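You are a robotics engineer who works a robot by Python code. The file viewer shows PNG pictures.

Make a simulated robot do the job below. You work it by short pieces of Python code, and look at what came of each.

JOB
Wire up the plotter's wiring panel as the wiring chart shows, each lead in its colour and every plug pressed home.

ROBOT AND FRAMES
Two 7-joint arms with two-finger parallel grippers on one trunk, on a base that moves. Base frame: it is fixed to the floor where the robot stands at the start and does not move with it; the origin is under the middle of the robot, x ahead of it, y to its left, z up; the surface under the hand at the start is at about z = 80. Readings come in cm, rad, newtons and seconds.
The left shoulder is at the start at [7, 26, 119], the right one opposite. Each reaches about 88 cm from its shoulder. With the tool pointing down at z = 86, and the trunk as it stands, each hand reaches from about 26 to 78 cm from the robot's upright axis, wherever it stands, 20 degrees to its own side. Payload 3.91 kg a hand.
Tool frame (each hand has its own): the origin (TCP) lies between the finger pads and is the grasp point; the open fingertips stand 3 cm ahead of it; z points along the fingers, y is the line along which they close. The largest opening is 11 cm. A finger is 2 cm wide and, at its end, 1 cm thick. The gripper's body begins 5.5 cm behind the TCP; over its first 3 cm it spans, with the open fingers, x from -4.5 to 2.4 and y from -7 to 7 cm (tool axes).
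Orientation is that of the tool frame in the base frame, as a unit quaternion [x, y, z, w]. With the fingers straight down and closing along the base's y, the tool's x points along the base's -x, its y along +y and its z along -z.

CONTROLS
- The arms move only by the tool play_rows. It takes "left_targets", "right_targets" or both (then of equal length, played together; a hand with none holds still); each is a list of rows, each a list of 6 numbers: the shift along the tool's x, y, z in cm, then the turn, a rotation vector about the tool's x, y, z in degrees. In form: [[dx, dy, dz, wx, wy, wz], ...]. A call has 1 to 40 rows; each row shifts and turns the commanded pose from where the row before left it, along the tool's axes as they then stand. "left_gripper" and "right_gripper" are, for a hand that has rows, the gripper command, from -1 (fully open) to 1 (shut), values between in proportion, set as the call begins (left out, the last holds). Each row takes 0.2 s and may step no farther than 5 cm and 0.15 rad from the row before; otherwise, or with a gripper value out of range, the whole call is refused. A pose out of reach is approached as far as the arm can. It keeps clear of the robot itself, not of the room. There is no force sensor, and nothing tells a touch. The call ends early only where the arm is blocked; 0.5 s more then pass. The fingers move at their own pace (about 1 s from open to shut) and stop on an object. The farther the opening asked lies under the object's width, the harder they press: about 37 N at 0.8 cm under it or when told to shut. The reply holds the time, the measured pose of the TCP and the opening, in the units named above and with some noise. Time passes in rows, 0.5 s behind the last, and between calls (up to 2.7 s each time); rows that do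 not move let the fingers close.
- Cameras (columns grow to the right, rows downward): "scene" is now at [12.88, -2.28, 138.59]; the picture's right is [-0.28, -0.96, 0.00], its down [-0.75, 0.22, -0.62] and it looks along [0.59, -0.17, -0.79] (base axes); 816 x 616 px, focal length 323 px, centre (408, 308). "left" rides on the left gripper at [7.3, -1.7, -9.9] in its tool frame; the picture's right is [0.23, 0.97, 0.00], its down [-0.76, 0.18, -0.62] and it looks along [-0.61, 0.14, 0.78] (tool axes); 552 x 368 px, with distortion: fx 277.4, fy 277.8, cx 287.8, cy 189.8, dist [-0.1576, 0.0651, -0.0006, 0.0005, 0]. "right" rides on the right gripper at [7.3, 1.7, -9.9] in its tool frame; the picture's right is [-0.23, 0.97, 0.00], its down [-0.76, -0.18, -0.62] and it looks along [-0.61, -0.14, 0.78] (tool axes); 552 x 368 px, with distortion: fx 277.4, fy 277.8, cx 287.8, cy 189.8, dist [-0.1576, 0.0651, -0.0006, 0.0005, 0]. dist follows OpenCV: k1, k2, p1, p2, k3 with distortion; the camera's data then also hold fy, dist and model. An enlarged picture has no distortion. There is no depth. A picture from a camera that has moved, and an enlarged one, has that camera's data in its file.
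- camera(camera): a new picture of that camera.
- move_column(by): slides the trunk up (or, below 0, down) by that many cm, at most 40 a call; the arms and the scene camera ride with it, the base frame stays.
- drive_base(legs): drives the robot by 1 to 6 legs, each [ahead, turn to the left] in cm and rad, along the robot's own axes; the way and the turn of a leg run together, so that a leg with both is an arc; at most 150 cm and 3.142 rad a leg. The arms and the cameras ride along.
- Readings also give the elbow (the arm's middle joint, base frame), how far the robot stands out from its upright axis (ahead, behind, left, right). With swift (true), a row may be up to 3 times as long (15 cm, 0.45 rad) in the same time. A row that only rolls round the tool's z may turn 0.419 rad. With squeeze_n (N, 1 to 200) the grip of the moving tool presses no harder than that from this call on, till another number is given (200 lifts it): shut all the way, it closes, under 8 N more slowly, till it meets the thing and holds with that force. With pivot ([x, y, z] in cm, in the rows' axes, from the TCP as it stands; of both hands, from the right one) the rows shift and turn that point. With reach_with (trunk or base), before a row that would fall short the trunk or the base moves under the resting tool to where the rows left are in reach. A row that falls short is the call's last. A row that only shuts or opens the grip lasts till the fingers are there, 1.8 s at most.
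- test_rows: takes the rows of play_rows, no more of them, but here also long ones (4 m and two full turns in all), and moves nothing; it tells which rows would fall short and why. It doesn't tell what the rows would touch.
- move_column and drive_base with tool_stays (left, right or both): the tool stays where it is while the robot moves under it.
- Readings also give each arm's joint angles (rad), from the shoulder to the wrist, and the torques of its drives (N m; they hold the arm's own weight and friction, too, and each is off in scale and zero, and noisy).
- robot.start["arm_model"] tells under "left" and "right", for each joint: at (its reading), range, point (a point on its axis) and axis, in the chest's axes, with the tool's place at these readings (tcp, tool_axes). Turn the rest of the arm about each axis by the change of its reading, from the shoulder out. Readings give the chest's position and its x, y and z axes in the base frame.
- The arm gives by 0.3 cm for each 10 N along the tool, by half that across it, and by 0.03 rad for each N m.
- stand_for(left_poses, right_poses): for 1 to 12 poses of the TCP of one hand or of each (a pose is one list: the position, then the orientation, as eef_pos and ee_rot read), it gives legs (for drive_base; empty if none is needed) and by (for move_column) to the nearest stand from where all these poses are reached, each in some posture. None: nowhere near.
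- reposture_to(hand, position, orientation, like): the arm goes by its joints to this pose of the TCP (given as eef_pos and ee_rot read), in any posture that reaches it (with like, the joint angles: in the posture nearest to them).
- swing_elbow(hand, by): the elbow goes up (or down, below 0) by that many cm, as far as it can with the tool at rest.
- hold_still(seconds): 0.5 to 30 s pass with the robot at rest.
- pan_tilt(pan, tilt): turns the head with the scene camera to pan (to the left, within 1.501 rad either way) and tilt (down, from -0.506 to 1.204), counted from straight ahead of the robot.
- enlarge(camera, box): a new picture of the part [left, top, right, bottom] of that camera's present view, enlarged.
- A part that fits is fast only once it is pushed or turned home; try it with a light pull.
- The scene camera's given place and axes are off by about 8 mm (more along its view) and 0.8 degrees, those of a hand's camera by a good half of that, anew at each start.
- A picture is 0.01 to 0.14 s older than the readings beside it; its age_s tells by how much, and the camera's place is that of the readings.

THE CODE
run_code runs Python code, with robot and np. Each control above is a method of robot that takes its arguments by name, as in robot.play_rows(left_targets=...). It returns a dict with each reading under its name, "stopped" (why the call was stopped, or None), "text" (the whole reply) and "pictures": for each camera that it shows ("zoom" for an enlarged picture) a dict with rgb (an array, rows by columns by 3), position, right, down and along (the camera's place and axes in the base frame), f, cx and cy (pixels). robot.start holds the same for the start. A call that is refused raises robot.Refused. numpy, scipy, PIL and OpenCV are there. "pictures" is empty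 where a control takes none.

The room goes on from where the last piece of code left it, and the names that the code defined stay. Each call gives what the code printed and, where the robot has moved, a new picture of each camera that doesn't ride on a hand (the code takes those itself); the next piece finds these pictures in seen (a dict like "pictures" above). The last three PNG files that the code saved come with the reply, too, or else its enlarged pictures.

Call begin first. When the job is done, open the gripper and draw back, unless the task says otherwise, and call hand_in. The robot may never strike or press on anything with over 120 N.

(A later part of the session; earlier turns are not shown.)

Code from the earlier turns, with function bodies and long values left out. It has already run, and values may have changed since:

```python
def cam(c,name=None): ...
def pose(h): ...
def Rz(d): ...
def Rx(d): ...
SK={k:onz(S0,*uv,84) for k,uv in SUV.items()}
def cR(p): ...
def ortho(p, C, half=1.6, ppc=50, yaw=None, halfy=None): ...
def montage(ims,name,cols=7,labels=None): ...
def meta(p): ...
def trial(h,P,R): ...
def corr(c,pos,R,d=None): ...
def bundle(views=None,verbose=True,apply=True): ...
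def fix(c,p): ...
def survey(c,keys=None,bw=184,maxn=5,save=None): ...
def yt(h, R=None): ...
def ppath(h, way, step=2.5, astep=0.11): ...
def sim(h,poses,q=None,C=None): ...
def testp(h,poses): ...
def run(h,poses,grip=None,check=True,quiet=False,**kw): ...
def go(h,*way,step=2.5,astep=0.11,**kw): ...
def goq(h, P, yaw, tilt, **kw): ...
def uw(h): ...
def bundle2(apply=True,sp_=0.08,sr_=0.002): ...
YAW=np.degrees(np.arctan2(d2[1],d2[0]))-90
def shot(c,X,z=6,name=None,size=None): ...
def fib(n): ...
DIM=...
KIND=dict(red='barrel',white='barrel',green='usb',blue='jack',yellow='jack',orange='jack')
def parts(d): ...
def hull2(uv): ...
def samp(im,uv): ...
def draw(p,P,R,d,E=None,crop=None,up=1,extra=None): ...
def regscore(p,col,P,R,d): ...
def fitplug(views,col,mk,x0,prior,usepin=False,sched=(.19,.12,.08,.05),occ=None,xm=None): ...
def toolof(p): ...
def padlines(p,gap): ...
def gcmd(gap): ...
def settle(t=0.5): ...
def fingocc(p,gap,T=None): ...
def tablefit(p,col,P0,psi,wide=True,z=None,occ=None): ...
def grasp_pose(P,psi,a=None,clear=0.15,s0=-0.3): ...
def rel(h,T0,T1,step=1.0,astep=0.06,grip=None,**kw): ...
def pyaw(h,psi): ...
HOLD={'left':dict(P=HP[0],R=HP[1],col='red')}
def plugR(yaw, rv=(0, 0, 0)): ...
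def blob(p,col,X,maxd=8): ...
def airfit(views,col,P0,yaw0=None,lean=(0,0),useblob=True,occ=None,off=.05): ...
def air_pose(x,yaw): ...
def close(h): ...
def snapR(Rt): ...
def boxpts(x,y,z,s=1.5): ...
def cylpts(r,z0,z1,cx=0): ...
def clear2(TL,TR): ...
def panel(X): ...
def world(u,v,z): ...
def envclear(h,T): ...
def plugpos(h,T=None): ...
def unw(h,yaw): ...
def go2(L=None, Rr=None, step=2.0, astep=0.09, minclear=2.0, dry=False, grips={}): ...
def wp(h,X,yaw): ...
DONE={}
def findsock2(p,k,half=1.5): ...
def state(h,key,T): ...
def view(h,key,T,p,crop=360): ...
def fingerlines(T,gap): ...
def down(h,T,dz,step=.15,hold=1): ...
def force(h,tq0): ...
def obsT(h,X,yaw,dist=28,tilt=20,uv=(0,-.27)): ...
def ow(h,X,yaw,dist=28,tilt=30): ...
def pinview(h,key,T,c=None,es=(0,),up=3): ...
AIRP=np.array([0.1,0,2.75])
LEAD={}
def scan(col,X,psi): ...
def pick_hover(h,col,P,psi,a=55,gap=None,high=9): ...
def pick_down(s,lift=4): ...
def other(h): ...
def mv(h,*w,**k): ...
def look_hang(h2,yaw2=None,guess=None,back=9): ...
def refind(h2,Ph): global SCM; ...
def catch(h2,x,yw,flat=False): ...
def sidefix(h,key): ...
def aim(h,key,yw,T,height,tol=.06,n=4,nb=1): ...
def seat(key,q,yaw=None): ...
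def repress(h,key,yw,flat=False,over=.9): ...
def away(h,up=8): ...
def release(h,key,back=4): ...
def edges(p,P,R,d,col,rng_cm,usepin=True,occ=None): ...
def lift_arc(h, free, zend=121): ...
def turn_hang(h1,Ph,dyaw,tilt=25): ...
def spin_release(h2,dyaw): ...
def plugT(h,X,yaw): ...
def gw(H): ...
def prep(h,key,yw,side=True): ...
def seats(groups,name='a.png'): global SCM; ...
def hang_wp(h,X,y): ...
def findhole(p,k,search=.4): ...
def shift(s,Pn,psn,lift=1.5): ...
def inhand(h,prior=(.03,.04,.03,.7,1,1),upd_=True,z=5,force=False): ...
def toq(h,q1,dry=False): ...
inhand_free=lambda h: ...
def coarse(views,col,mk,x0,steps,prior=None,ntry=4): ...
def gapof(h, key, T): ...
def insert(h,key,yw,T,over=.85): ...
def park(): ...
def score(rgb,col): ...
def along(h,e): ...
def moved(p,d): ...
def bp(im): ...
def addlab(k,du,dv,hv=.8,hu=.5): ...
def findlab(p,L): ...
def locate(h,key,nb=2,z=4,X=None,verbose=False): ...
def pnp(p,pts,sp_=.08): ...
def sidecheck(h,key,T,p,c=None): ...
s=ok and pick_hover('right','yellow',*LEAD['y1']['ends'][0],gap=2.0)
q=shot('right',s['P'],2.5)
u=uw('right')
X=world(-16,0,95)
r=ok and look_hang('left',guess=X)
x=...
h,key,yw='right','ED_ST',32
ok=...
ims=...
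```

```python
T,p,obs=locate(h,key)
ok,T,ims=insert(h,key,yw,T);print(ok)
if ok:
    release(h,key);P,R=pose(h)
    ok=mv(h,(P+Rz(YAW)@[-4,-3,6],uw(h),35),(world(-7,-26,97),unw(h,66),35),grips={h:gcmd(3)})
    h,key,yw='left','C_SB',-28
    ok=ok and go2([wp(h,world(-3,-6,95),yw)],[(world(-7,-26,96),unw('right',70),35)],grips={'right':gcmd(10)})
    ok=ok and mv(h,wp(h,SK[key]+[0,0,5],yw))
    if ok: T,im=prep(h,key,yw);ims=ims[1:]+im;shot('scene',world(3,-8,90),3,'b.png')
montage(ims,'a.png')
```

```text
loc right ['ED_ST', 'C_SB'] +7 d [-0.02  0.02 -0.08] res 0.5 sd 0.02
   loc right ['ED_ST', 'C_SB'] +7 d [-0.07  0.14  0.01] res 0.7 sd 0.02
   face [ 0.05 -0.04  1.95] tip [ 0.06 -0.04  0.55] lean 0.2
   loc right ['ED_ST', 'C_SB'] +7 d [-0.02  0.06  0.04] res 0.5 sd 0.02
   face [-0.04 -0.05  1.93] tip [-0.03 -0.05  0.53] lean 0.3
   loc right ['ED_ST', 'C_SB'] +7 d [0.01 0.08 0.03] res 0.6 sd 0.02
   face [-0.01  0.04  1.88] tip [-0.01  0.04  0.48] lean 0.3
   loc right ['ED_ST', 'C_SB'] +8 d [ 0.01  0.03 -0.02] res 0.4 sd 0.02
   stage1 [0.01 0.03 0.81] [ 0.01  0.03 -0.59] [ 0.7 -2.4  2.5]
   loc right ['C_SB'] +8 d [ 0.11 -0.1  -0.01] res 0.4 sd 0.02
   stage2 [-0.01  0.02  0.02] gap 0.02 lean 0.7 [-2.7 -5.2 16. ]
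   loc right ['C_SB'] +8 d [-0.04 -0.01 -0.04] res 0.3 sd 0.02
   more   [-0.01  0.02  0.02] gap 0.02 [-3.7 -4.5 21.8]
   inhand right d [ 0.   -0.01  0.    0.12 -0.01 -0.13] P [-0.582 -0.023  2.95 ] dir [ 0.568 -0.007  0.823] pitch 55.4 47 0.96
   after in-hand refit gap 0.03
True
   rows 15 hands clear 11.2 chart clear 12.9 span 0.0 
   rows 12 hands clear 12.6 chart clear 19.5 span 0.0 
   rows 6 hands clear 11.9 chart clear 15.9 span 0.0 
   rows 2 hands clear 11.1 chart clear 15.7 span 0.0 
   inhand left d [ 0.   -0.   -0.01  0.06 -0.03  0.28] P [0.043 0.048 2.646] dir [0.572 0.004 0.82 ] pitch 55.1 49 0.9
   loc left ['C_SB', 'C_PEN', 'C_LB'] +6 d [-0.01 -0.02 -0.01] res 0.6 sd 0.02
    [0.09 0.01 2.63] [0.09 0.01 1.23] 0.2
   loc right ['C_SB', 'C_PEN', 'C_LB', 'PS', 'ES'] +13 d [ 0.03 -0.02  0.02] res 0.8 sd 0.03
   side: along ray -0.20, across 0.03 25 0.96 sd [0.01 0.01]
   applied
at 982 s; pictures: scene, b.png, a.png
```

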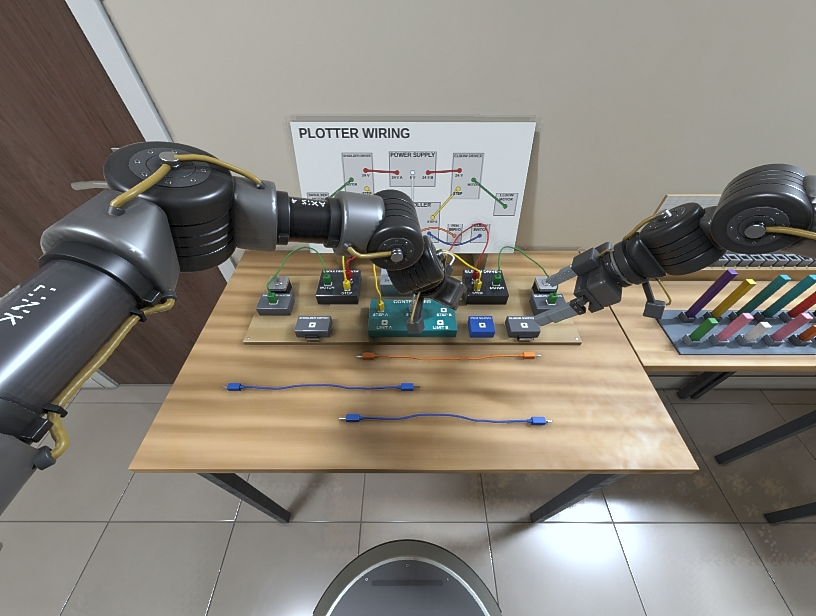

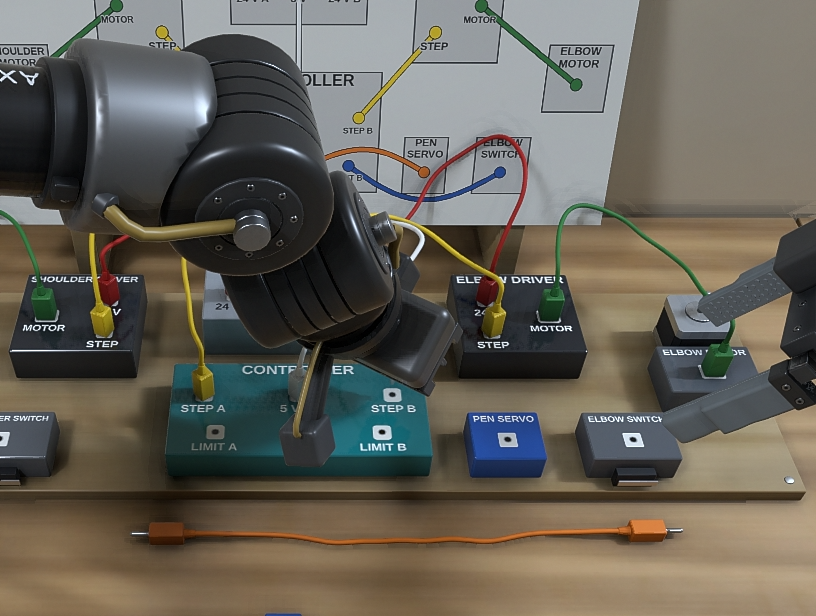

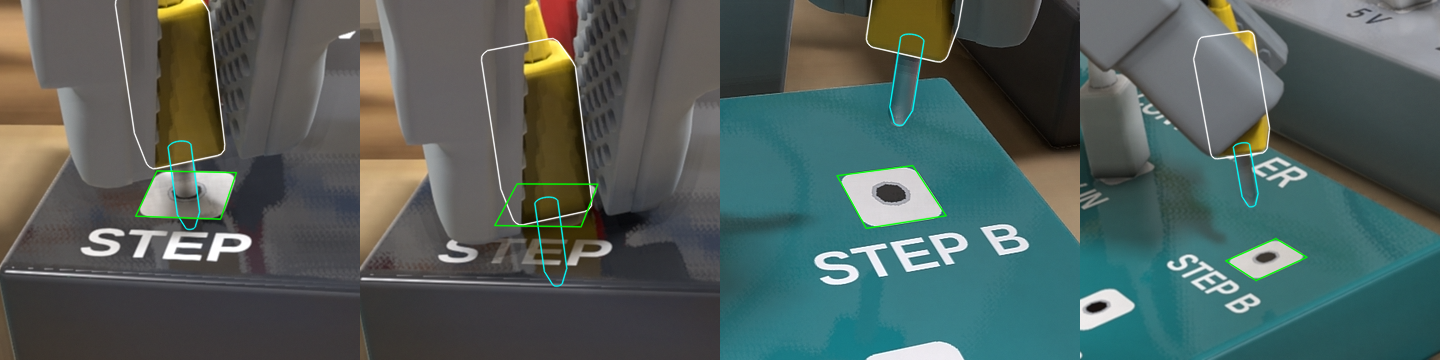

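```python
T,p,obs=locate(h,key)
ok,T,ims=insert(h,key,yw,T);print(ok);montage(ims,'a.png')
if ok:
    release(h,key);away(h,8)
    go2([(world(-18,22,108),-110,10)],[(world(-18,-36,108),-270,10)],grips={'left':gcmd(4),'right':gcmd(4)});settle()
    SCM=meta(cam('scene'));shot('scene',world(4,0,88),2.2,'b.png')
```

```text
loc left ['C_SB', 'C_PEN', 'C_LB'] +6 d [-0.01 -0.01 -0.01] res 0.6 sd 0.02
   loc left ['C_SB', 'C_PEN'] +4 d [-0.06  0.03 -0.01] res 0.6 sd 0.02
   face [-0.01 -0.12  1.85] tip [-0.01 -0.11  0.45] lean 0.2
   loc left ['C_SB', 'C_PEN'] +4 d [-0.09 -0.07  0.06] res 0.5 sd 0.02
   face [0.02 0.08 1.9 ] tip [0.02 0.08 0.5 ] lean 0.2
   loc left ['C_SB', 'C_PEN'] +4 d [-0.05 -0.1  -0.12] res 0.2 sd 0.02
   face [ 0.03 -0.05  1.88] tip [ 0.03 -0.05  0.48] lean 0.2
   loc left ['C_PEN', 'C_LB'] +7 d [0.05 0.   0.06] res 0.4 sd 0.02
   stage1 [ 0.03 -0.04  0.9 ] [ 0.04 -0.04 -0.5 ] [ 2.8 -1.3  2.5]
   loc left ['C_PEN', 'C_LB'] +7 d [-0.08 -0.07  0.01] res 0.4 sd 0.02
   stage2 [ 0.03 -0.02 -0.02] gap 0.00 lean 0.9 [ 3.7 -1.9 10.5]
   loc left ['C_LB', 'C_PEN', 'PS', 'ES'] +10 d [-0.05 -0.05  0.04] res 0.6 sd 0.02
   more   [ 0.03 -0.02 -0.02] gap -0.00 [ 4.7 -2.6 12.2]
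   inhand left d [ 0.   -0.02  0.03  0.12 -0.01  0.42] P [0.118 0.005 2.47 ] dir [0.574 0.012 0.819] pitch 55.0 48 0.85
   after in-hand refit gap 0.03
True
   rows 7 hands clear 12.3 chart clear 17.6 span 0.0 
   rows 19 hands clear 14.7 chart clear 21.6 span 0.0
at 1003 s; pictures: scene, a.png, b.png
```

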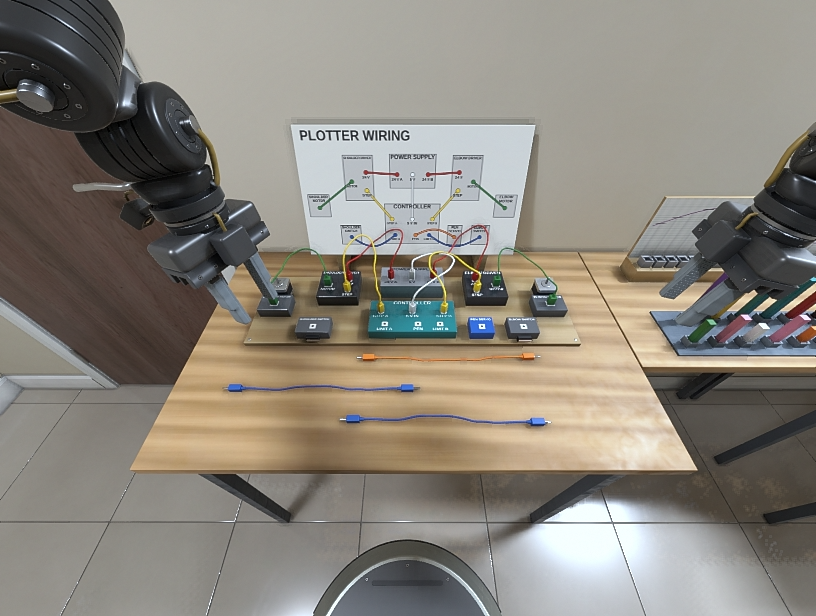

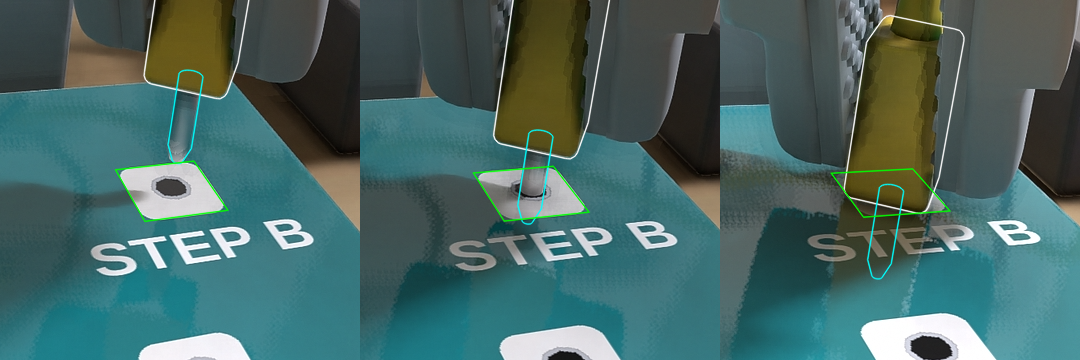

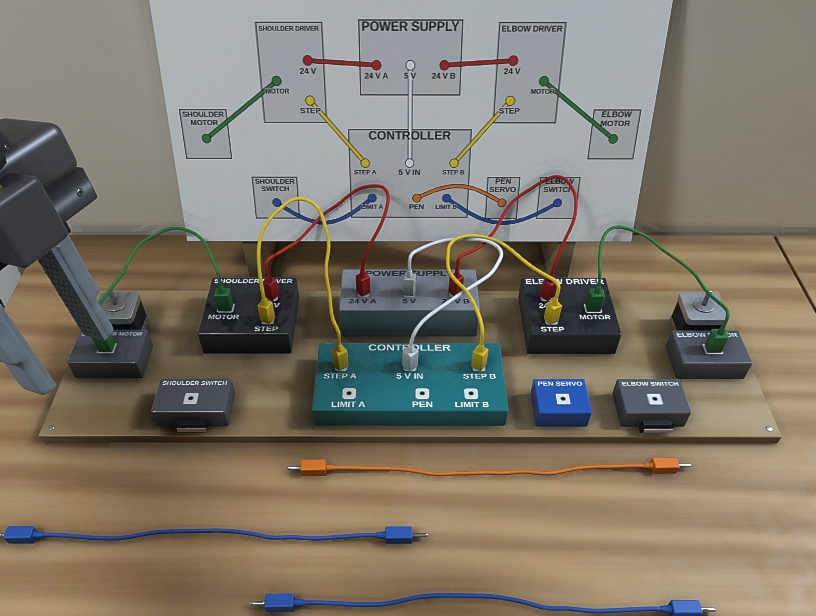

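```python
ok=mv('left',(world(-17,10,105),-180,-5),(world(-18,6,102),-240,-30),(world(-17,4,95),-264,-50))
s=ok and pick_hover('left','blue',*LEAD['b1']['ends'][1])
ims=s['ims'];montage(ims,'a.png')
if np.linalg.norm(s['P']-LEAD['b1']['ends'][1][0])<.5:
    ims=pick_down(s);u=uw('left')
    ok=mv('left',(world(-17,6,98),u,-55),(world(-18,10,111),u,-48),(world(-18,10,121),u,-40))
    X=world(-16,0,95)
    ok=ok and mv('left',(world(-16,7,122),-170,-10),hang_wp('left',X,-50))
    r=ok and look_hang('right',guess=X)
    if r: x,im=r;montage([i[30:330,30:330] for i in ims[-2:]]+im,'a.png')
```

```text
rows 40 hands clear 34.4 chart clear 27.9 span 0.0 
   rows 2 hands clear 37.2 chart clear 28.7 span 0.0 
   rows 7 hands clear 37.6 chart clear 28.2 span 0.0 
   hover fit [ 52.979 -16.34   80.6  ] -83.8 53 0.91
   fit [ 52.978 -16.421  80.6  ] -84.3 53 0.92 off [-0.05 -0.    0.67] reading z off 0.65
   fit [ 53.043 -16.484  80.6  ] -84.2 52 0.94 off [-0.01  0.11  0.02] reading z off -0.06
gap 1.06
   inhand left d [ 0.06  0.02 -0.03 -0.04 -0.   -0.07] P [-0.39   0.032  3.138] dir [ 0.574 -0.001  0.819] pitch 55.0 40 0.95
   size-based minus prior depth -0.04 -> [-0.343  0.022  3.063]
   rows 24 hands clear 38.1 chart clear 28.1 span 0.0 
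   rows 49 hands clear 32.4 chart clear 99.0 span 0.0 
   rows 17 hands clear 16.7 chart clear 32.0 span 0.0 
   blob [ 52.84  -17.725  94.626] [0.04 0.04] guess [ 54.227 -17.407  95.   ]
   air [ 52.874 -17.691  94.512] yaw/lean [25.   1.4  2.2] off [-0.03  -0.019 -0.049] 160 1.0 sd [0.03 0.06 0.02 1.03 0.48 0.46]
at 1045 s; pictures: scene, a.png
```

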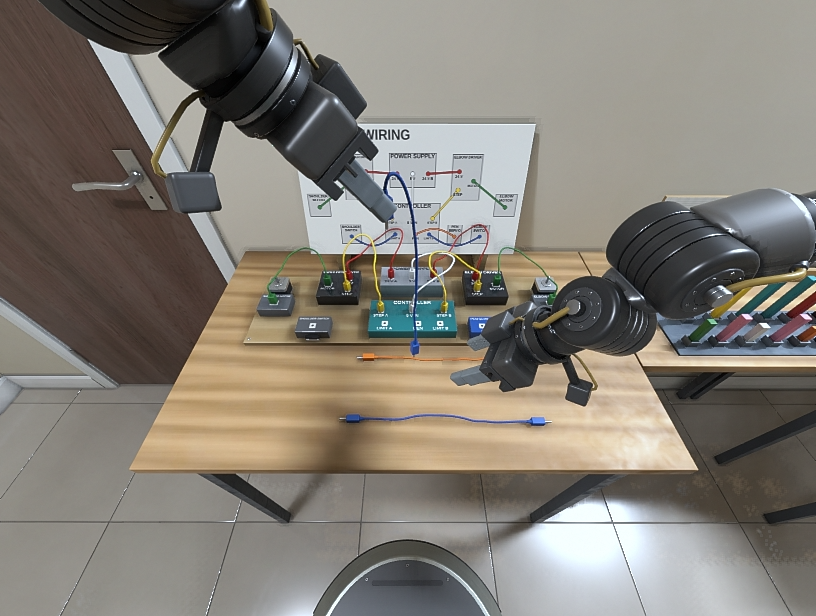

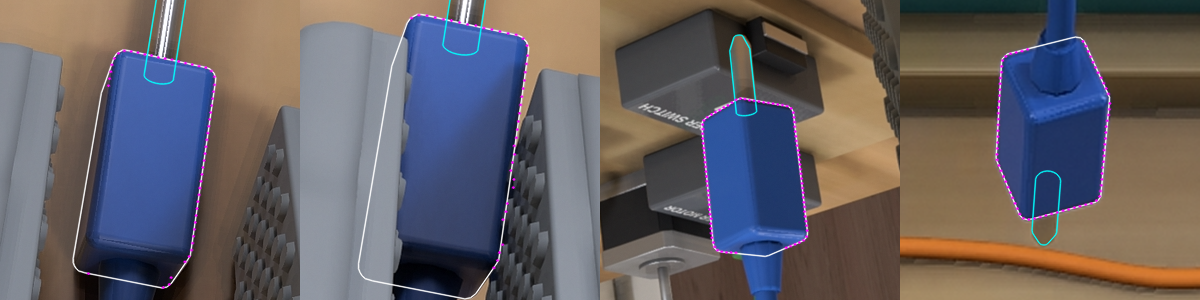

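```python
ims=catch('right',x,x[3]+90)[-2:]
h,key,yw='left','C_LB',-32
ok=HOLD['right'] and go2([wp(h,world(-12,2,108),-48),wp(h,world(-7,-4,95),-36),wp(h,SK[key]+[0,0,6],yw)],[wp('right',world(-14,-13,96),95),wp('right',world(-9,-24,95),75),wp('right',world(-9,-24,94),95)])
if ok:
    T,im=prep(h,key,yw);ims+=[i[30:330,30:330] for i in im];shot('scene',world(0,-10,90),3,'b.png')
montage(ims,'a.png')
```

```text
rows 12 hands clear 15.8 chart clear 26.0 span 0.0 
   air [ 52.897 -17.548  94.461] yaw/lean [113.7   0.9   1.9] off [-0.013 -0.143 -0.052] 158 1.0 sd [0.02 0.07 0.03 0.6  0.46 0.38]
   air [ 52.773 -16.856  94.032] yaw/lean [108.6  -4.3   0.9] off [] 77 0.82 sd [0.04 0.14 0.08 0.97 4.8  1.27]
   in tool [ 0.025 -0.212  3.169]
   air [ 52.355 -15.706  93.379] yaw/lean [118.6  -3.5   1.1] off [] 69 0.99 sd [0.04 0.15 0.09 1.4  3.75 1.07]
   in tool [-0.313 -0.118  3.785]
not centred
at 1055 s; pictures: scene, a.png
```

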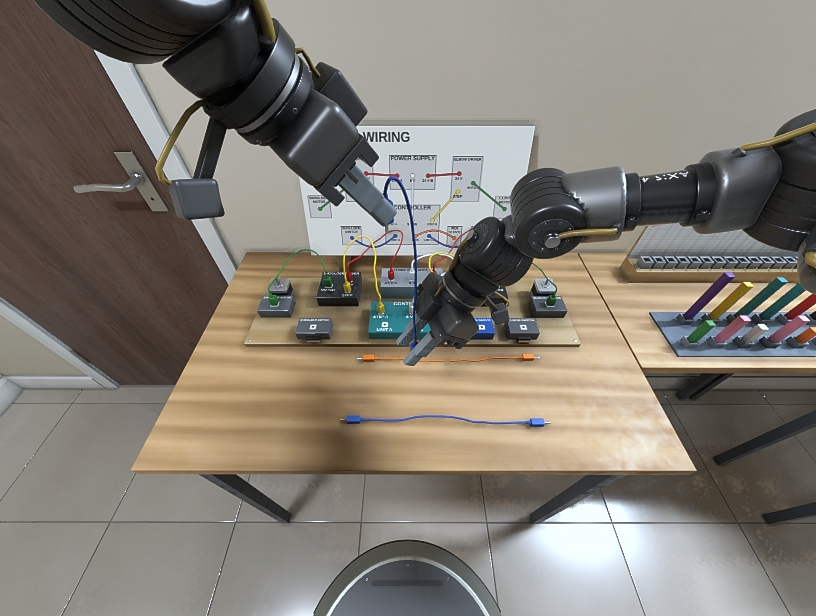

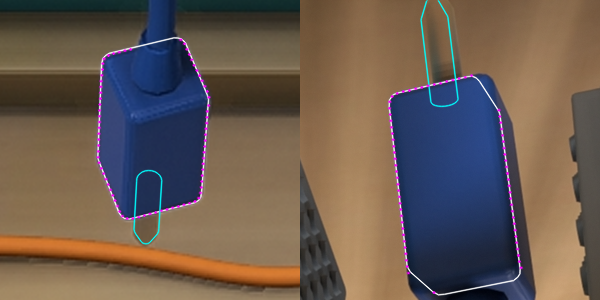

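```python
def catch(h2,x,yw,flat=False):
    col=HOLD[other(h2)]['col'];d=DIM[KIND[col]];gap=3.0 if KIND[col]!='usb' else 3.3;add=90 if flat else 0
    x=x.copy();G,R=air_pose(x,yw);ims=[]
    if not mv(h2,(G-Rz(yw)[:,0]*4.5,unw(h2,yw),35),grips={h2:gcmd(gap)}): return None
    settle(1.5);v=[shot(h2,x[:3],5),shot('scene',x[:3],6)]
    x,im=airfit(v,col,x[:3],yw+add,useblob=False,occ=[fingocc(v[0],gap),None]);ims+=im
    if abs(x[3]-add-yw)>20: print('yaw fit jumped');return ims
    yw=x[3]-add;G,R=air_pose(x,yw);rel(h2,toolof(v[0]),(G,R),step=1);settle(.7)
    for i in range(2):
        p=shot(h2,x[:3],5);T=toolof(p);rd=x[:3]-p['position'];rd/=np.linalg.norm(rd);e2=np.cross([0,0,1],rd);e2/=np.linalg.norm(e2);B=np.stack([rd,e2,np.cross(rd,e2)],1)
        mk=lambda y,i:(x[:3]+B@y[:3],plugR(x[3]+y[3],[x[4]+y[4],x[5]+y[5],0]),d)
        y,info=fitplug([p],col,mk,np.zeros(6)+1e-3,[.04,.3,.3,.7,.7,.7],occ=[fingocc(p,gap)],sched=(.3,.19,.12,.08,.05));C=mk(y,0)[0]
        im=[draw(p,*mk(y,0),info['E'][0],crop=300)];c=T[1].T@(C-T[0]);print('   in tool',c,y.round(2),info['n'],info['inl'])
        if np.abs(c-AIRP).max()<.25: break
        if i==0: G,R=air_pose(np.r_[C,x[3:6]],yw);rel(h2,T,(G,R),step=.5);settle(.7)
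    ims+=im
    if np.abs(c-AIRP).max()>.35: print('not centred');return ims
    c[1]=0;Rh=snapR(T[1].T@plugR(x[3],[x[4],x[5],0]))
    if flat: Rh=Rh@Rx(90)
    HOLD[h2]=dict(P=c,R=Rh,col=col,flat=flat);close(h2);ims.append(inhand_free(h2)[30:330,30:330]);return ims
SCM=meta(cam('scene'))
ims=catch('right',x,x[3]+90)[-2:]
h,key,yw='left','C_LB',-32
ok=HOLD['right'] and go2([wp(h,world(-12,2,108),-48),wp(h,world(-7,-4,95),-36),wp(h,SK[key]+[0,0,6],yw)],[wp('right',world(-14,-13,96),95),wp('right',world(-9,-24,95),75),wp('right',world(-9,-24,94),95)])
if ok:
    T,im=prep(h,key,yw);ims+=[i[30:330,30:330] for i in im];shot('scene',world(0,-10,90),3,'b.png')
montage(ims,'a.png')
```

```text
rows 6 hands clear 12.6 chart clear 26.0 span 0.0 
   air [ 52.889 -17.569  94.379] yaw/lean [113.8   0.7   1.6] off [ 0.067 -0.111  0.003] 158 1.0 sd [0.02 0.07 0.03 0.63 0.46 0.37]
   in tool [ 0.235 -0.025  2.93 ] [-0.01 -0.03  0.03  0.55 -0.16  0.38] 71 0.99
gap 1.08
   inhand right d [-0.13 -0.06 -0.03  0.04  0.04 -0.  ] P [ 0.327 -0.046  2.823] dir [ 0.576 -0.     0.817] pitch 54.8 53 0.85
   size-based minus prior depth -0.23 -> [ 0.341 -0.041  2.796]
   rows 25 hands clear 11.8 chart clear 19.9 span 25.7 
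   rows 5 hands clear 12.6 chart clear 19.6 span 20.4 
   inhand left d [ 0.   -0.01  0.01  0.03 -0.02  0.11] P [-0.355  0.014  3.059] dir [0.575 0.001 0.818] pitch 54.9 47 0.98
   loc left ['C_LB', 'C_PEN', 'PS', 'ES'] +14 d [-0.04 -0.14 -0.05] res 0.6 sd 0.02
    [-0.06 -0.19  2.82] [-0.06 -0.2   1.42] 0.4
   loc right ['PS', 'ES'] +8 d [-0.07 -0.03 -0.01] res 0.5 sd 0.04
   side: along ray 0.00, across 0.00 0 0 sd [0.5  0.05]
at 1071 s; pictures: scene, b.png, a.png
```

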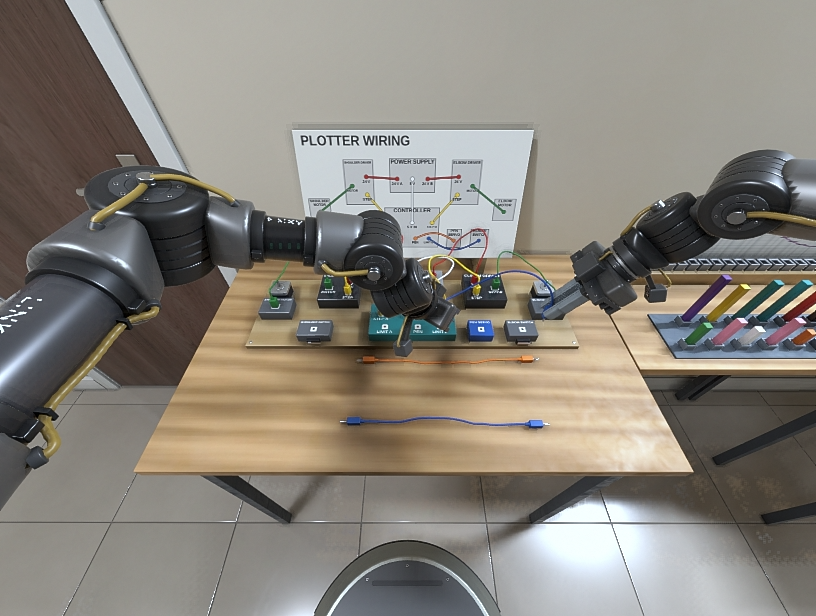

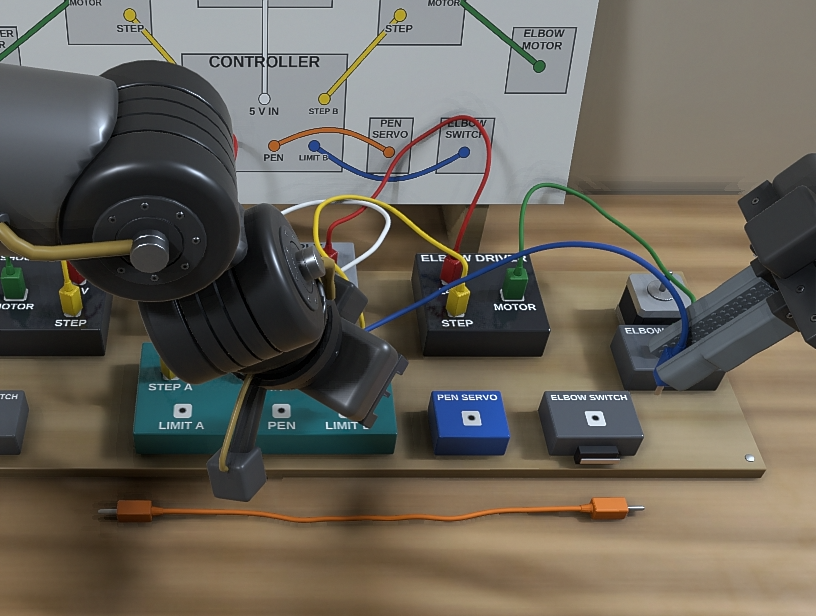

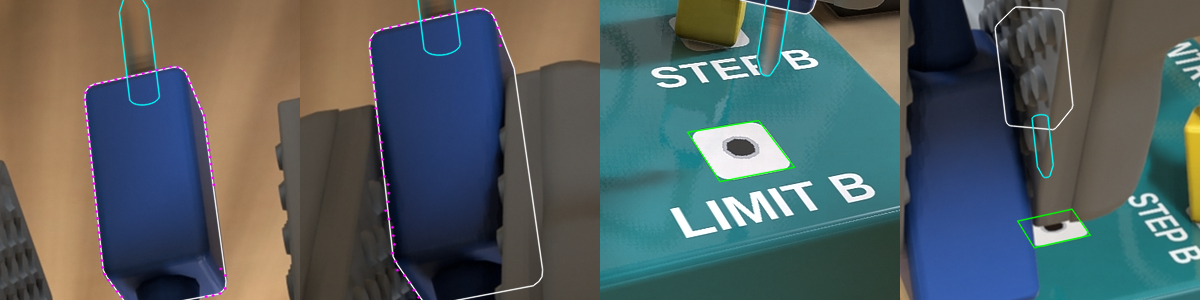

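```python
mv('right',wp('right',world(-9,-24,94),64));settle()
def sidefix(h,key):
    T,p,obs=locate(h,key);e,im,info=sidecheck(h,key,T,p);good=info['n']>=18 and info['inl']>.75 and np.linalg.norm(e)<.25
    if good: HOLD[h]['P']=HOLD[h]['P']+T[1].T@e;print('   applied')
    return T,im,good
T,im,good=sidefix(h,key);ims=[im]
if good:
    ok,T,im=insert(h,key,yw,T);print(ok);ims+=im
montage(ims,'a.png')
```

```text
rows 9 hands clear 10.9 chart clear 21.8 span 20.1 
   loc left ['C_LB', 'C_PEN', 'PS', 'ES'] +14 d [-0.04 -0.14 -0.05] res 0.6 sd 0.02
   loc right ['C_LA', 'C_PEN', 'C_LB', 'PS', 'ES'] +12 d [-0.05 -0.05  0.08] res 0.6 sd 0.03
   side: along ray -0.05, across 0.01 55 0.98 sd [0.01 0.01]
   applied
   loc left ['C_LB', 'C_PEN'] +7 d [-0.02 -0.01 -0.05] res 0.3 sd 0.02
   face [-0.08  0.03  1.87] tip [-0.08  0.04  0.47] lean 0.2
   loc left ['C_LB', 'C_PEN'] +7 d [-0.04 -0.02 -0.02] res 0.3 sd 0.02
   face [-0.05 -0.09  1.84] tip [-0.05 -0.09  0.44] lean 0.3
   loc left ['C_LB', 'C_PEN'] +7 d [-0.15 -0.11 -0.07] res 0.3 sd 0.02
   face [-0.04 -0.    1.92] tip [-0.05  0.    0.52] lean 0.2
   loc left ['C_PEN', 'PS', 'ES'] +12 d [-0.09 -0.08 -0.05] res 0.7 sd 0.02
   stage1 [-0.   -0.01  0.93] [ 0.   -0.02 -0.47] [ 1.8 -3.2  2.5]
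   loc left ['C_PEN', 'PS', 'ES'] +10 d [-0.12 -0.06 -0.02] res 0.3 sd 0.02
   stage2 [-0.01 -0.02  0.01] gap 0.01 lean 0.7 [ 1.6 -1.4 10.5]
   loc left ['C_PEN', 'PS', 'ES'] +10 d [-0.07 -0.08 -0.09] res 0.5 sd 0.02
   more   [-0.01 -0.02  0.01] gap 0.01 [ 2.9 -2.6 13.8]
   inhand left d [ 0.    0.    0.01  0.05 -0.02  0.14] P [-0.339  0.011  3.016] dir [0.575 0.003 0.818] pitch 54.9 48 0.9
   after in-hand refit gap 0.02
True
at 1086 s; pictures: scene, a.png
```

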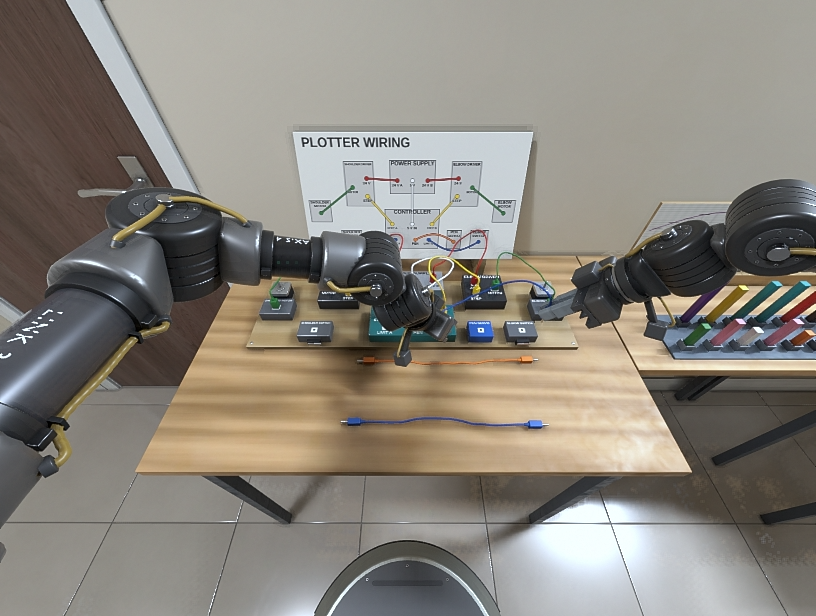

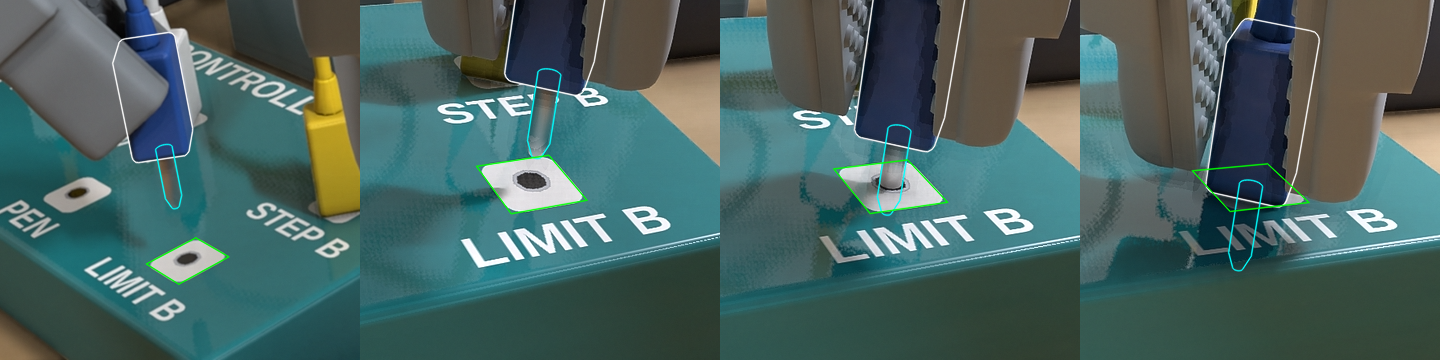

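```python
release(h,key);P,R=pose(h)
ok=mv(h,(P+Rz(YAW)@[-5,3,6],uw(h),35),(world(-12,-5,97),-55,35),grips={h:gcmd(3)})
h,key,yw='right','ES',34
ok=ok and go2([(world(-12,-5,96),-58,35)],[wp(h,world(-1,-23,92),yw)],grips={'left':gcmd(10)})
ok=ok and mv(h,wp(h,SK[key]+[0,0,4.5],yw))
if ok: T,ims=prep(h,key,yw);montage(ims,'a.png');shot('scene',world(0,-12,90),3,'b.png')
```

```text
rows 14 hands clear 12.4 chart clear 21.6 span 0.0 
   rows 8 hands clear 12.2 chart clear 17.3 span 0.0 
   rows 5 hands clear 11.5 chart clear 17.7 span 0.0 
   rows 2 hands clear 11.1 chart clear 19.9 span 0.0 
   inhand right d [ 0.    0.01 -0.    0.16  0.02 -0.3 ] P [ 0.342 -0.03   2.802] dir [ 0.578 -0.005  0.816] pitch 54.7 50 0.96
   loc right ['ES', 'PS'] +11 d [-0.04 -0.01 -0.04] res 0.5 sd 0.02
    [-0.1  -0.07  2.8 ] [-0.1  -0.09  1.41] 0.8
   loc left ['ES', 'C_PEN'] +12 d [-0.19 -0.06  0.01] res 0.4 sd 0.03
   side: along ray -0.06, across -0.01 26 0.88 sd [0.01 0.01]
   applied
at 1096 s; pictures: scene, a.png, b.png
```

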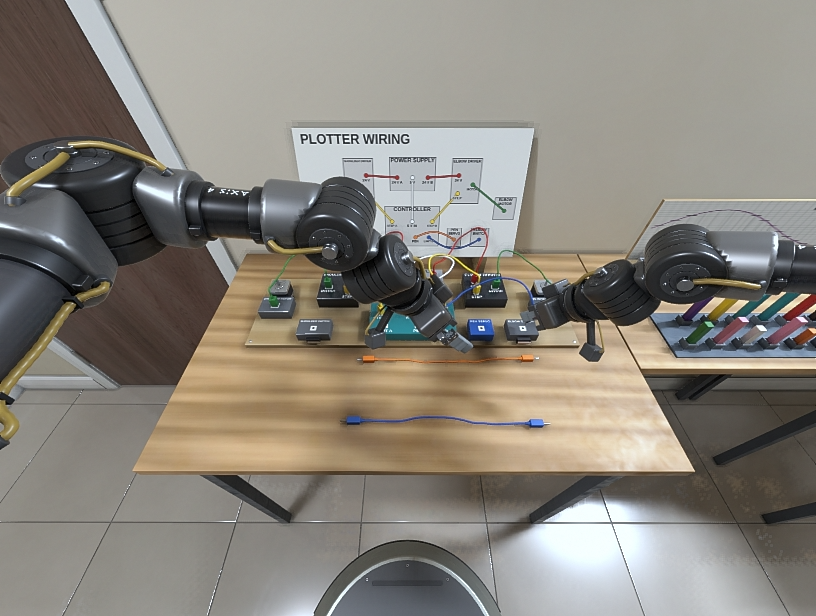

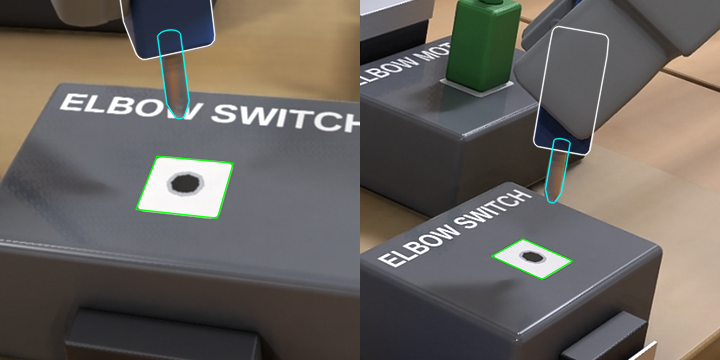

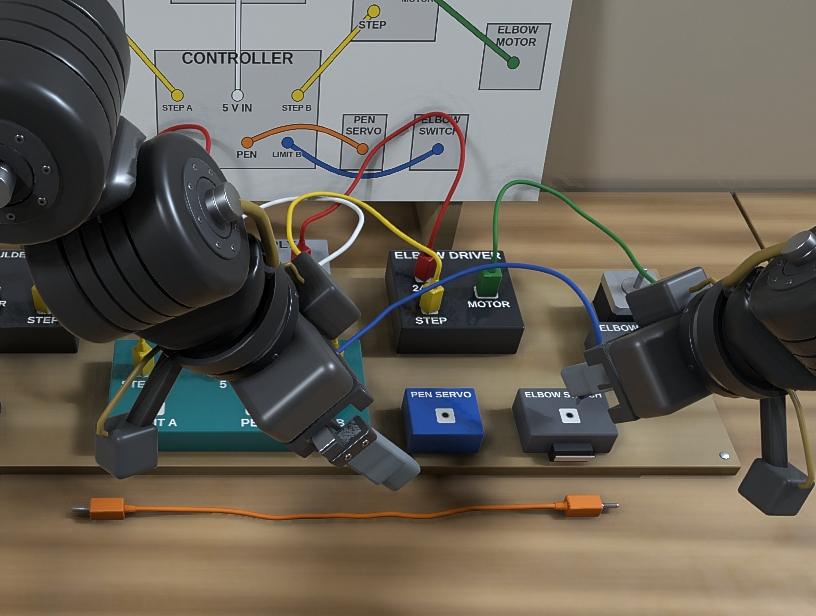

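```python
print(h,key,yw)
T,p,obs=locate(h,key)
print(T,p)
ok,T,ims=insert(h,key,yw,T)
print(ok,T)
```

```text
right ES 34
   loc right ['ES', 'PS'] +11 d [-0.04 -0.01 -0.04] res 0.4 sd 0.02
(array([ 67.419, -40.748,  90.075]), array([[-0.682, -0.554,  0.477],
       [-0.457,  0.832,  0.313],
       [-0.571, -0.004, -0.821]])) {'position': array([ 55.982, -45.649,  94.612]), 'right': array([-0.391,  0.912,  0.122]), 'down': array([0.322, 0.011, 0.947]), 'along': array([ 0.862,  0.409, -0.298]), 'f': 1031.0, 'cx': 355.1, 'cy': 580.5, 'age_s': 0.027, 'rgb': array([[[166, 144, 110],
        [166, 143, 109],
        [165, 142, 107],
        ...,
        [159, 130,  95],
        [160, 131,  95],
        [159, 130,  96]],

       [[167, 143, 109],
        [165, 141, 107],
        [165, 141, 107],
        ...,
        [160, 132,  96],
        [161, 132,  97],
        [161, 131,  96]],

       [[167, 143, 109],
        [166, 142, 108],
        [164, 140, 107],
        ...,
        [159, 131,  96],
        [160, 131,  96],
        [161, 132,  97]],

       ...,

       [[101, 102, 108],
        [102, 104, 110],
        [102, 104, 109],
        ...,
        [ 33,  28,  22],
        [ 33,  28,  22],
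        [ 33,  28,  22]],

       [[102, 102, 109],
        [100, 102, 108],
        [102, 104, 109],
        ...,
        [ 32,  27,  21],
        [ 33,  28,  22],
        [ 33,  28,  22]],

       [[101, 102, 108],
        [101, 102, 108],
        [102, 103, 109],
        ...,
        [ 34,  29,  23],
        [ 33,  28,  22],
        [ 32,  28,  22]]], shape=(372, 552, 3), dtype=uint8), 'raw': (array([ 56.81, -45.76,  94.07]), array([[-0.383,  0.321,  0.866],
       [ 0.915,  0.004,  0.403],
       [ 0.126,  0.947, -0.295]])), 'cam': 'right', 'st': {'stopped': None, 'time': 1096.3, 'left_eef_pos': [58.95, -22.18, 96.0], 'left_ee_rot': [0.463, 0.834, -0.145, 0.264], 'left_finger_gap': 10.0, 'left_joint angles': [1.614, 0.201, -1.728, 1.84, -0.869, -0.284, 2.0], 'left_joint torques': [15.38, 1.55, 6.74, -0.7, 1.34, -0.14, -0.03], 'left_elbow': [48.64, 14.1, 121.75], 'right_eef_pos': [67.55, -40.59, 90.04], 'right_ee_rot': [-0.277, 0.913, 0.084, 0.287], 'right_finger_gap': 1.08, 'right_joint angles': [1.618, 0.852, -1.972, 1.951, -0.677, -0.421, 2.023], 'right_joint torques': [21.04, 0.41, 7.53, 0.39, 1.01, -0.13, -0.22], 'right_elbow': [47.28, -69.95, 120.4], 'trunk travel left (down, up)': [-71.4, 22.6], 'robot x, y, heading': [7.42, -21.35, 0.112], 'stands out': [60.3, 28.4, 36.5, 60.4], 'chest position': [7.73, -21.59, 120.53], 'chest axes': [[0.9938, 0.1116, -0.0002], [-0.1116, 0.9938, 0.0002], [0.0002, -0.0002, 1.0]], 'head pan, tilt': [0.0, 0.848], 'text': 'time: 1096.3\nleft_eef_pos: [58.95, -22.18, 96.0]\nleft_ee_rot: [0.463, 0.834, -0.145, 0.264]\nleft_finger_gap: 10.0\nleft_joint angles: [1.614, 0.201, -1.728, 1.84, -0.869, -0.284, 2.0]\nleft_joint torques: [15.38, 1.55, 6.74, -0.7, 1.34, -0.14, -0.03]\nleft_elbow: [48.64, 14.1, 121.75]\nright_eef_pos: [67.55,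 -40.59, 90.04]\nright_ee_rot: [-0.277, 0.913, 0.084, 0.287]\nright_finger_gap: 1.08\nright_joint angles: [1.618, 0.852, -1.972, 1.951, -0.677, -0.421, 2.023]\nright_joint torques: [21.04, 0.41, 7.53, 0.39, 1.01, -0.13, -0.22]\nright_elbow: [47.28, -69.95, 120.4]\ntrunk travel left (down, up): [-71.4, 22.6]\nrobot x, y, heading: [7.42, -21.35, 0.112]\nstands out: [60.3, 28.4, 36.5, 60.4]\nchest position: [7.73, -21.59, 120.53]\nchest axes: [[0.9938, 0.1116, -0.0002], [-0.1116, 0.9938, 0.0002], [0.0002, -0.0002, 1.0]]\nhead pan, tilt: [0.0, 0.848]', 'right hand out of reach, approached as far as the arm can': 'row 4 (row 4: joint 5, 7 at its end (1 is at the shoulder); short by 2.5 cm and 0.035 rad)', "right joints allow a turn about the tool's z of": [1.047, -5.061], "left joints allow a turn about the tool's z of": [5.236, -1.047]}, 'nf': 13}
   loc right ['ES', 'PS'] +9 d [-0.02  0.05  0.06] res 0.4 sd 0.02
   face [-0.04  0.04  1.97] tip [-0.04  0.04  0.57] lean 0.3
   loc right ['PS'] +7 d [-0.04  0.02  0.  ] res 0.4 sd 0.02
   stage1 [-0.04 -0.02  0.79] [-0.04 -0.02 -0.61] [ 0.4 -2.   2.8]
   loc right ['PS'] +8 d [-0.11  0.03 -0.04] res 0.7 sd 0.02
   stage2 [-0.05 -0.02  0.03] gap -0.00 lean 1.1 [ 0.9 -2.6 15.9]
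   loc right ['PS'] +8 d [-0.11  0.03 -0.04] res 0.8 sd 0.02
   more   [-0.05 -0.02  0.02] gap -0.00 [-1.  -3.6 19.4]
   inhand right d [ 0.01 -0.    0.01  0.07  0.01 -0.29] P [ 0.359 -0.024  2.754] dir [ 0.579 -0.01   0.815] pitch 54.6 55 0.98
   after in-hand refit gap 0.00
True (array([ 67.452, -40.754,  87.232]), array([[-0.668, -0.56 ,  0.491],
       [-0.45 ,  0.829,  0.333],
       [-0.593,  0.002, -0.805]]))
at 1106 s; pictures: scene, 1825_zoom.png, 1826_zoom.png, 1827_zoom.png
```

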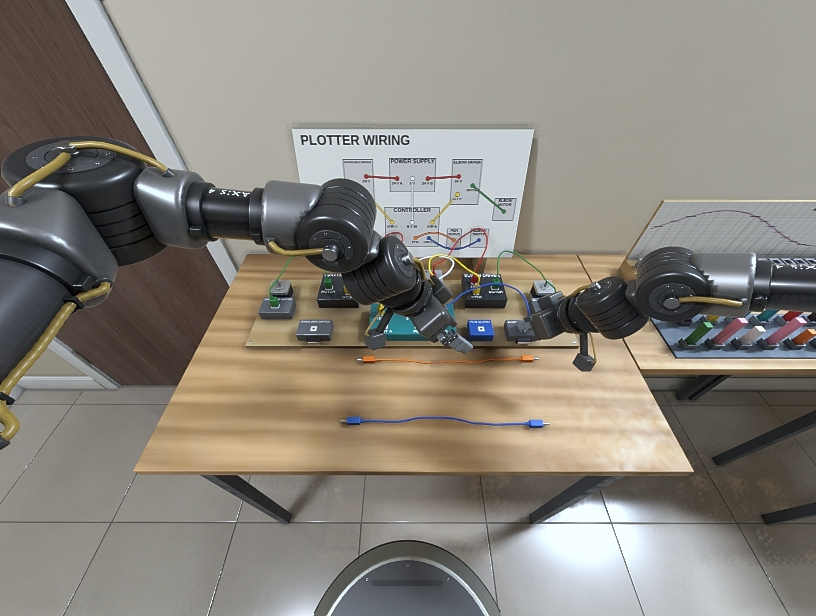

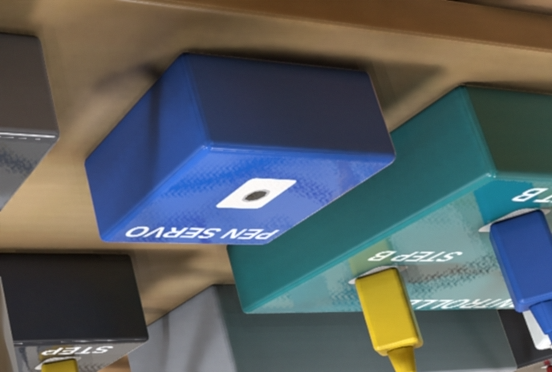

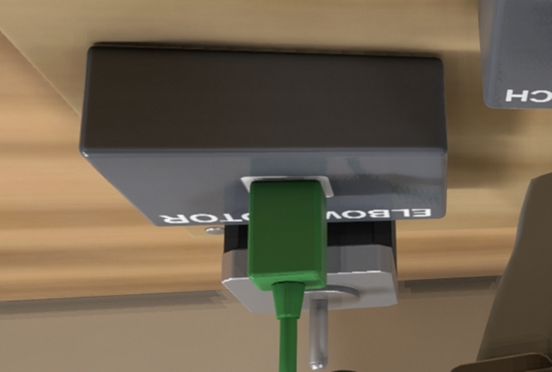

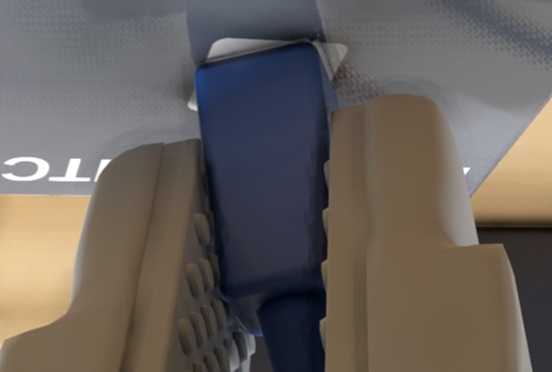

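```python
release(h,key); away(h,8)
print(DONE)
import inspect
print(pose('left')[0],pose('right')[0],uw('left'),uw('right'))
```

```text
rows 7 hands clear 11.7 chart clear 22.1 span 0.0 
{'P_B': {'col': 'red', 'yaw': np.float64(-40.74690746641048)}, 'ED_24': {'col': 'red', 'yaw': np.float64(50.50413863531705)}, 'SD_24': {'col': 'red', 'yaw': np.float64(-27.850975467486194)}, 'P_A': {'col': 'red', 'yaw': np.float64(44.05371707810605)}, 'SM': {'col': 'green', 'yaw': np.float64(6.140145524244758), 'flat': False}, 'SD_M': {'col': 'green', 'yaw': np.float64(96.2273920061308), 'flat': True}, 'EM': {'col': 'green', 'yaw': np.float64(5.976343904532143), 'flat': False}, 'ED_M': {'col': 'green', 'yaw': np.float64(-83.77889075600073), 'flat': True}, 'P_5': {'col': 'white', 'yaw': np.float64(-4.8592600553419345), 'flat': False}, 'C_5': {'col': 'white', 'yaw': np.float64(47.876462748885615), 'flat': False}, 'SD_ST': {'col': 'yellow', 'yaw': np.float64(-19.773194187680303), 'flat': False}, 'C_SA': {'col': 'yellow', 'yaw': np.float64(43.76560975016059), 'flat': False}, 'ED_ST': {'col': 'yellow', 'yaw': np.float64(31.892960146878096), 'flat': False}, 'C_SB': {'col': 'yellow', 'yaw': np.float64(-27.751018681014756), 'flat': False}, 'C_LB': {'col': 'blue', 'yaw': np.float64(-31.82988038088351), 'flat': False}, 'ES': {'col': 'blue', 'yaw': np.float64(34.025374612485905), 'flat': False}}
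[ 58.83 -22.16  95.92] [ 62.31 -44.24  98.41] -57.99706956820441 -325.9734484219111
at 1111 s; pictures: scene
```

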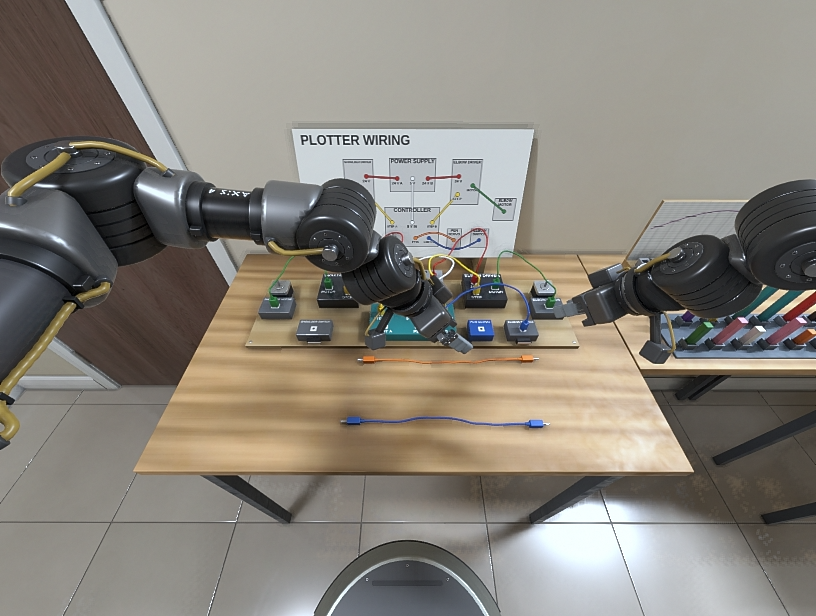

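```python
ok=go2([(world(-17,6,102),-80,20),(world(-18,24,106),-110,5)],[(world(-14,-28,104),-290,20),(world(-17,-26,107),-250,5)],grips={'left':gcmd(4),'right':gcmd(4)})
print(ok)
settle()
SCM=meta(cam('scene'))
ims=[]
for k,col in(('o','orange'),('b2','blue')):
    for i,e in enumerate(LEAD[k]['ends']):
        r=scan(col,e[0],e[1])
        if r is not None:
            print(k,i,r[0].round(2),round(r[1],1),np.round(panel(r[0]),2)); ims.append(r[2])
montage(ims,'scan.png',4)
p=shot('scene',world(-8,7,81),5,'near.png')
print(SK['C_PEN'],SK['C_LA'],SK['PS'],SK['SS'],panel(SK['C_SA']),panel(SK['C_LB']))
```

```text
rows 22 hands clear 13.8 chart clear 25.3 span 0.0 
True
o 0 [59.01 -7.6  80.6 ] 96.8 [-10.19   9.24  -3.17]
o 1 [ 62.92 -40.95  80.6 ] -83.0 [ -9.89 -24.34  -3.17]
b2 0 [45.65 -7.32 80.6 ] 96.7 [-23.44  10.95  -3.17]
b2 1 [ 48.77 -40.71  80.6 ] -84.4 [-23.93 -22.58  -3.17]
[ 66.678 -17.263  83.77 ] [ 65.907 -10.108  83.77 ] [ 67.665 -31.046  83.576] [63.735  5.261 83.571] [-0.  7.  0.] [-3.605 -6.     0.   ]
at 1116 s; pictures: scene, scan.png, near.png
```

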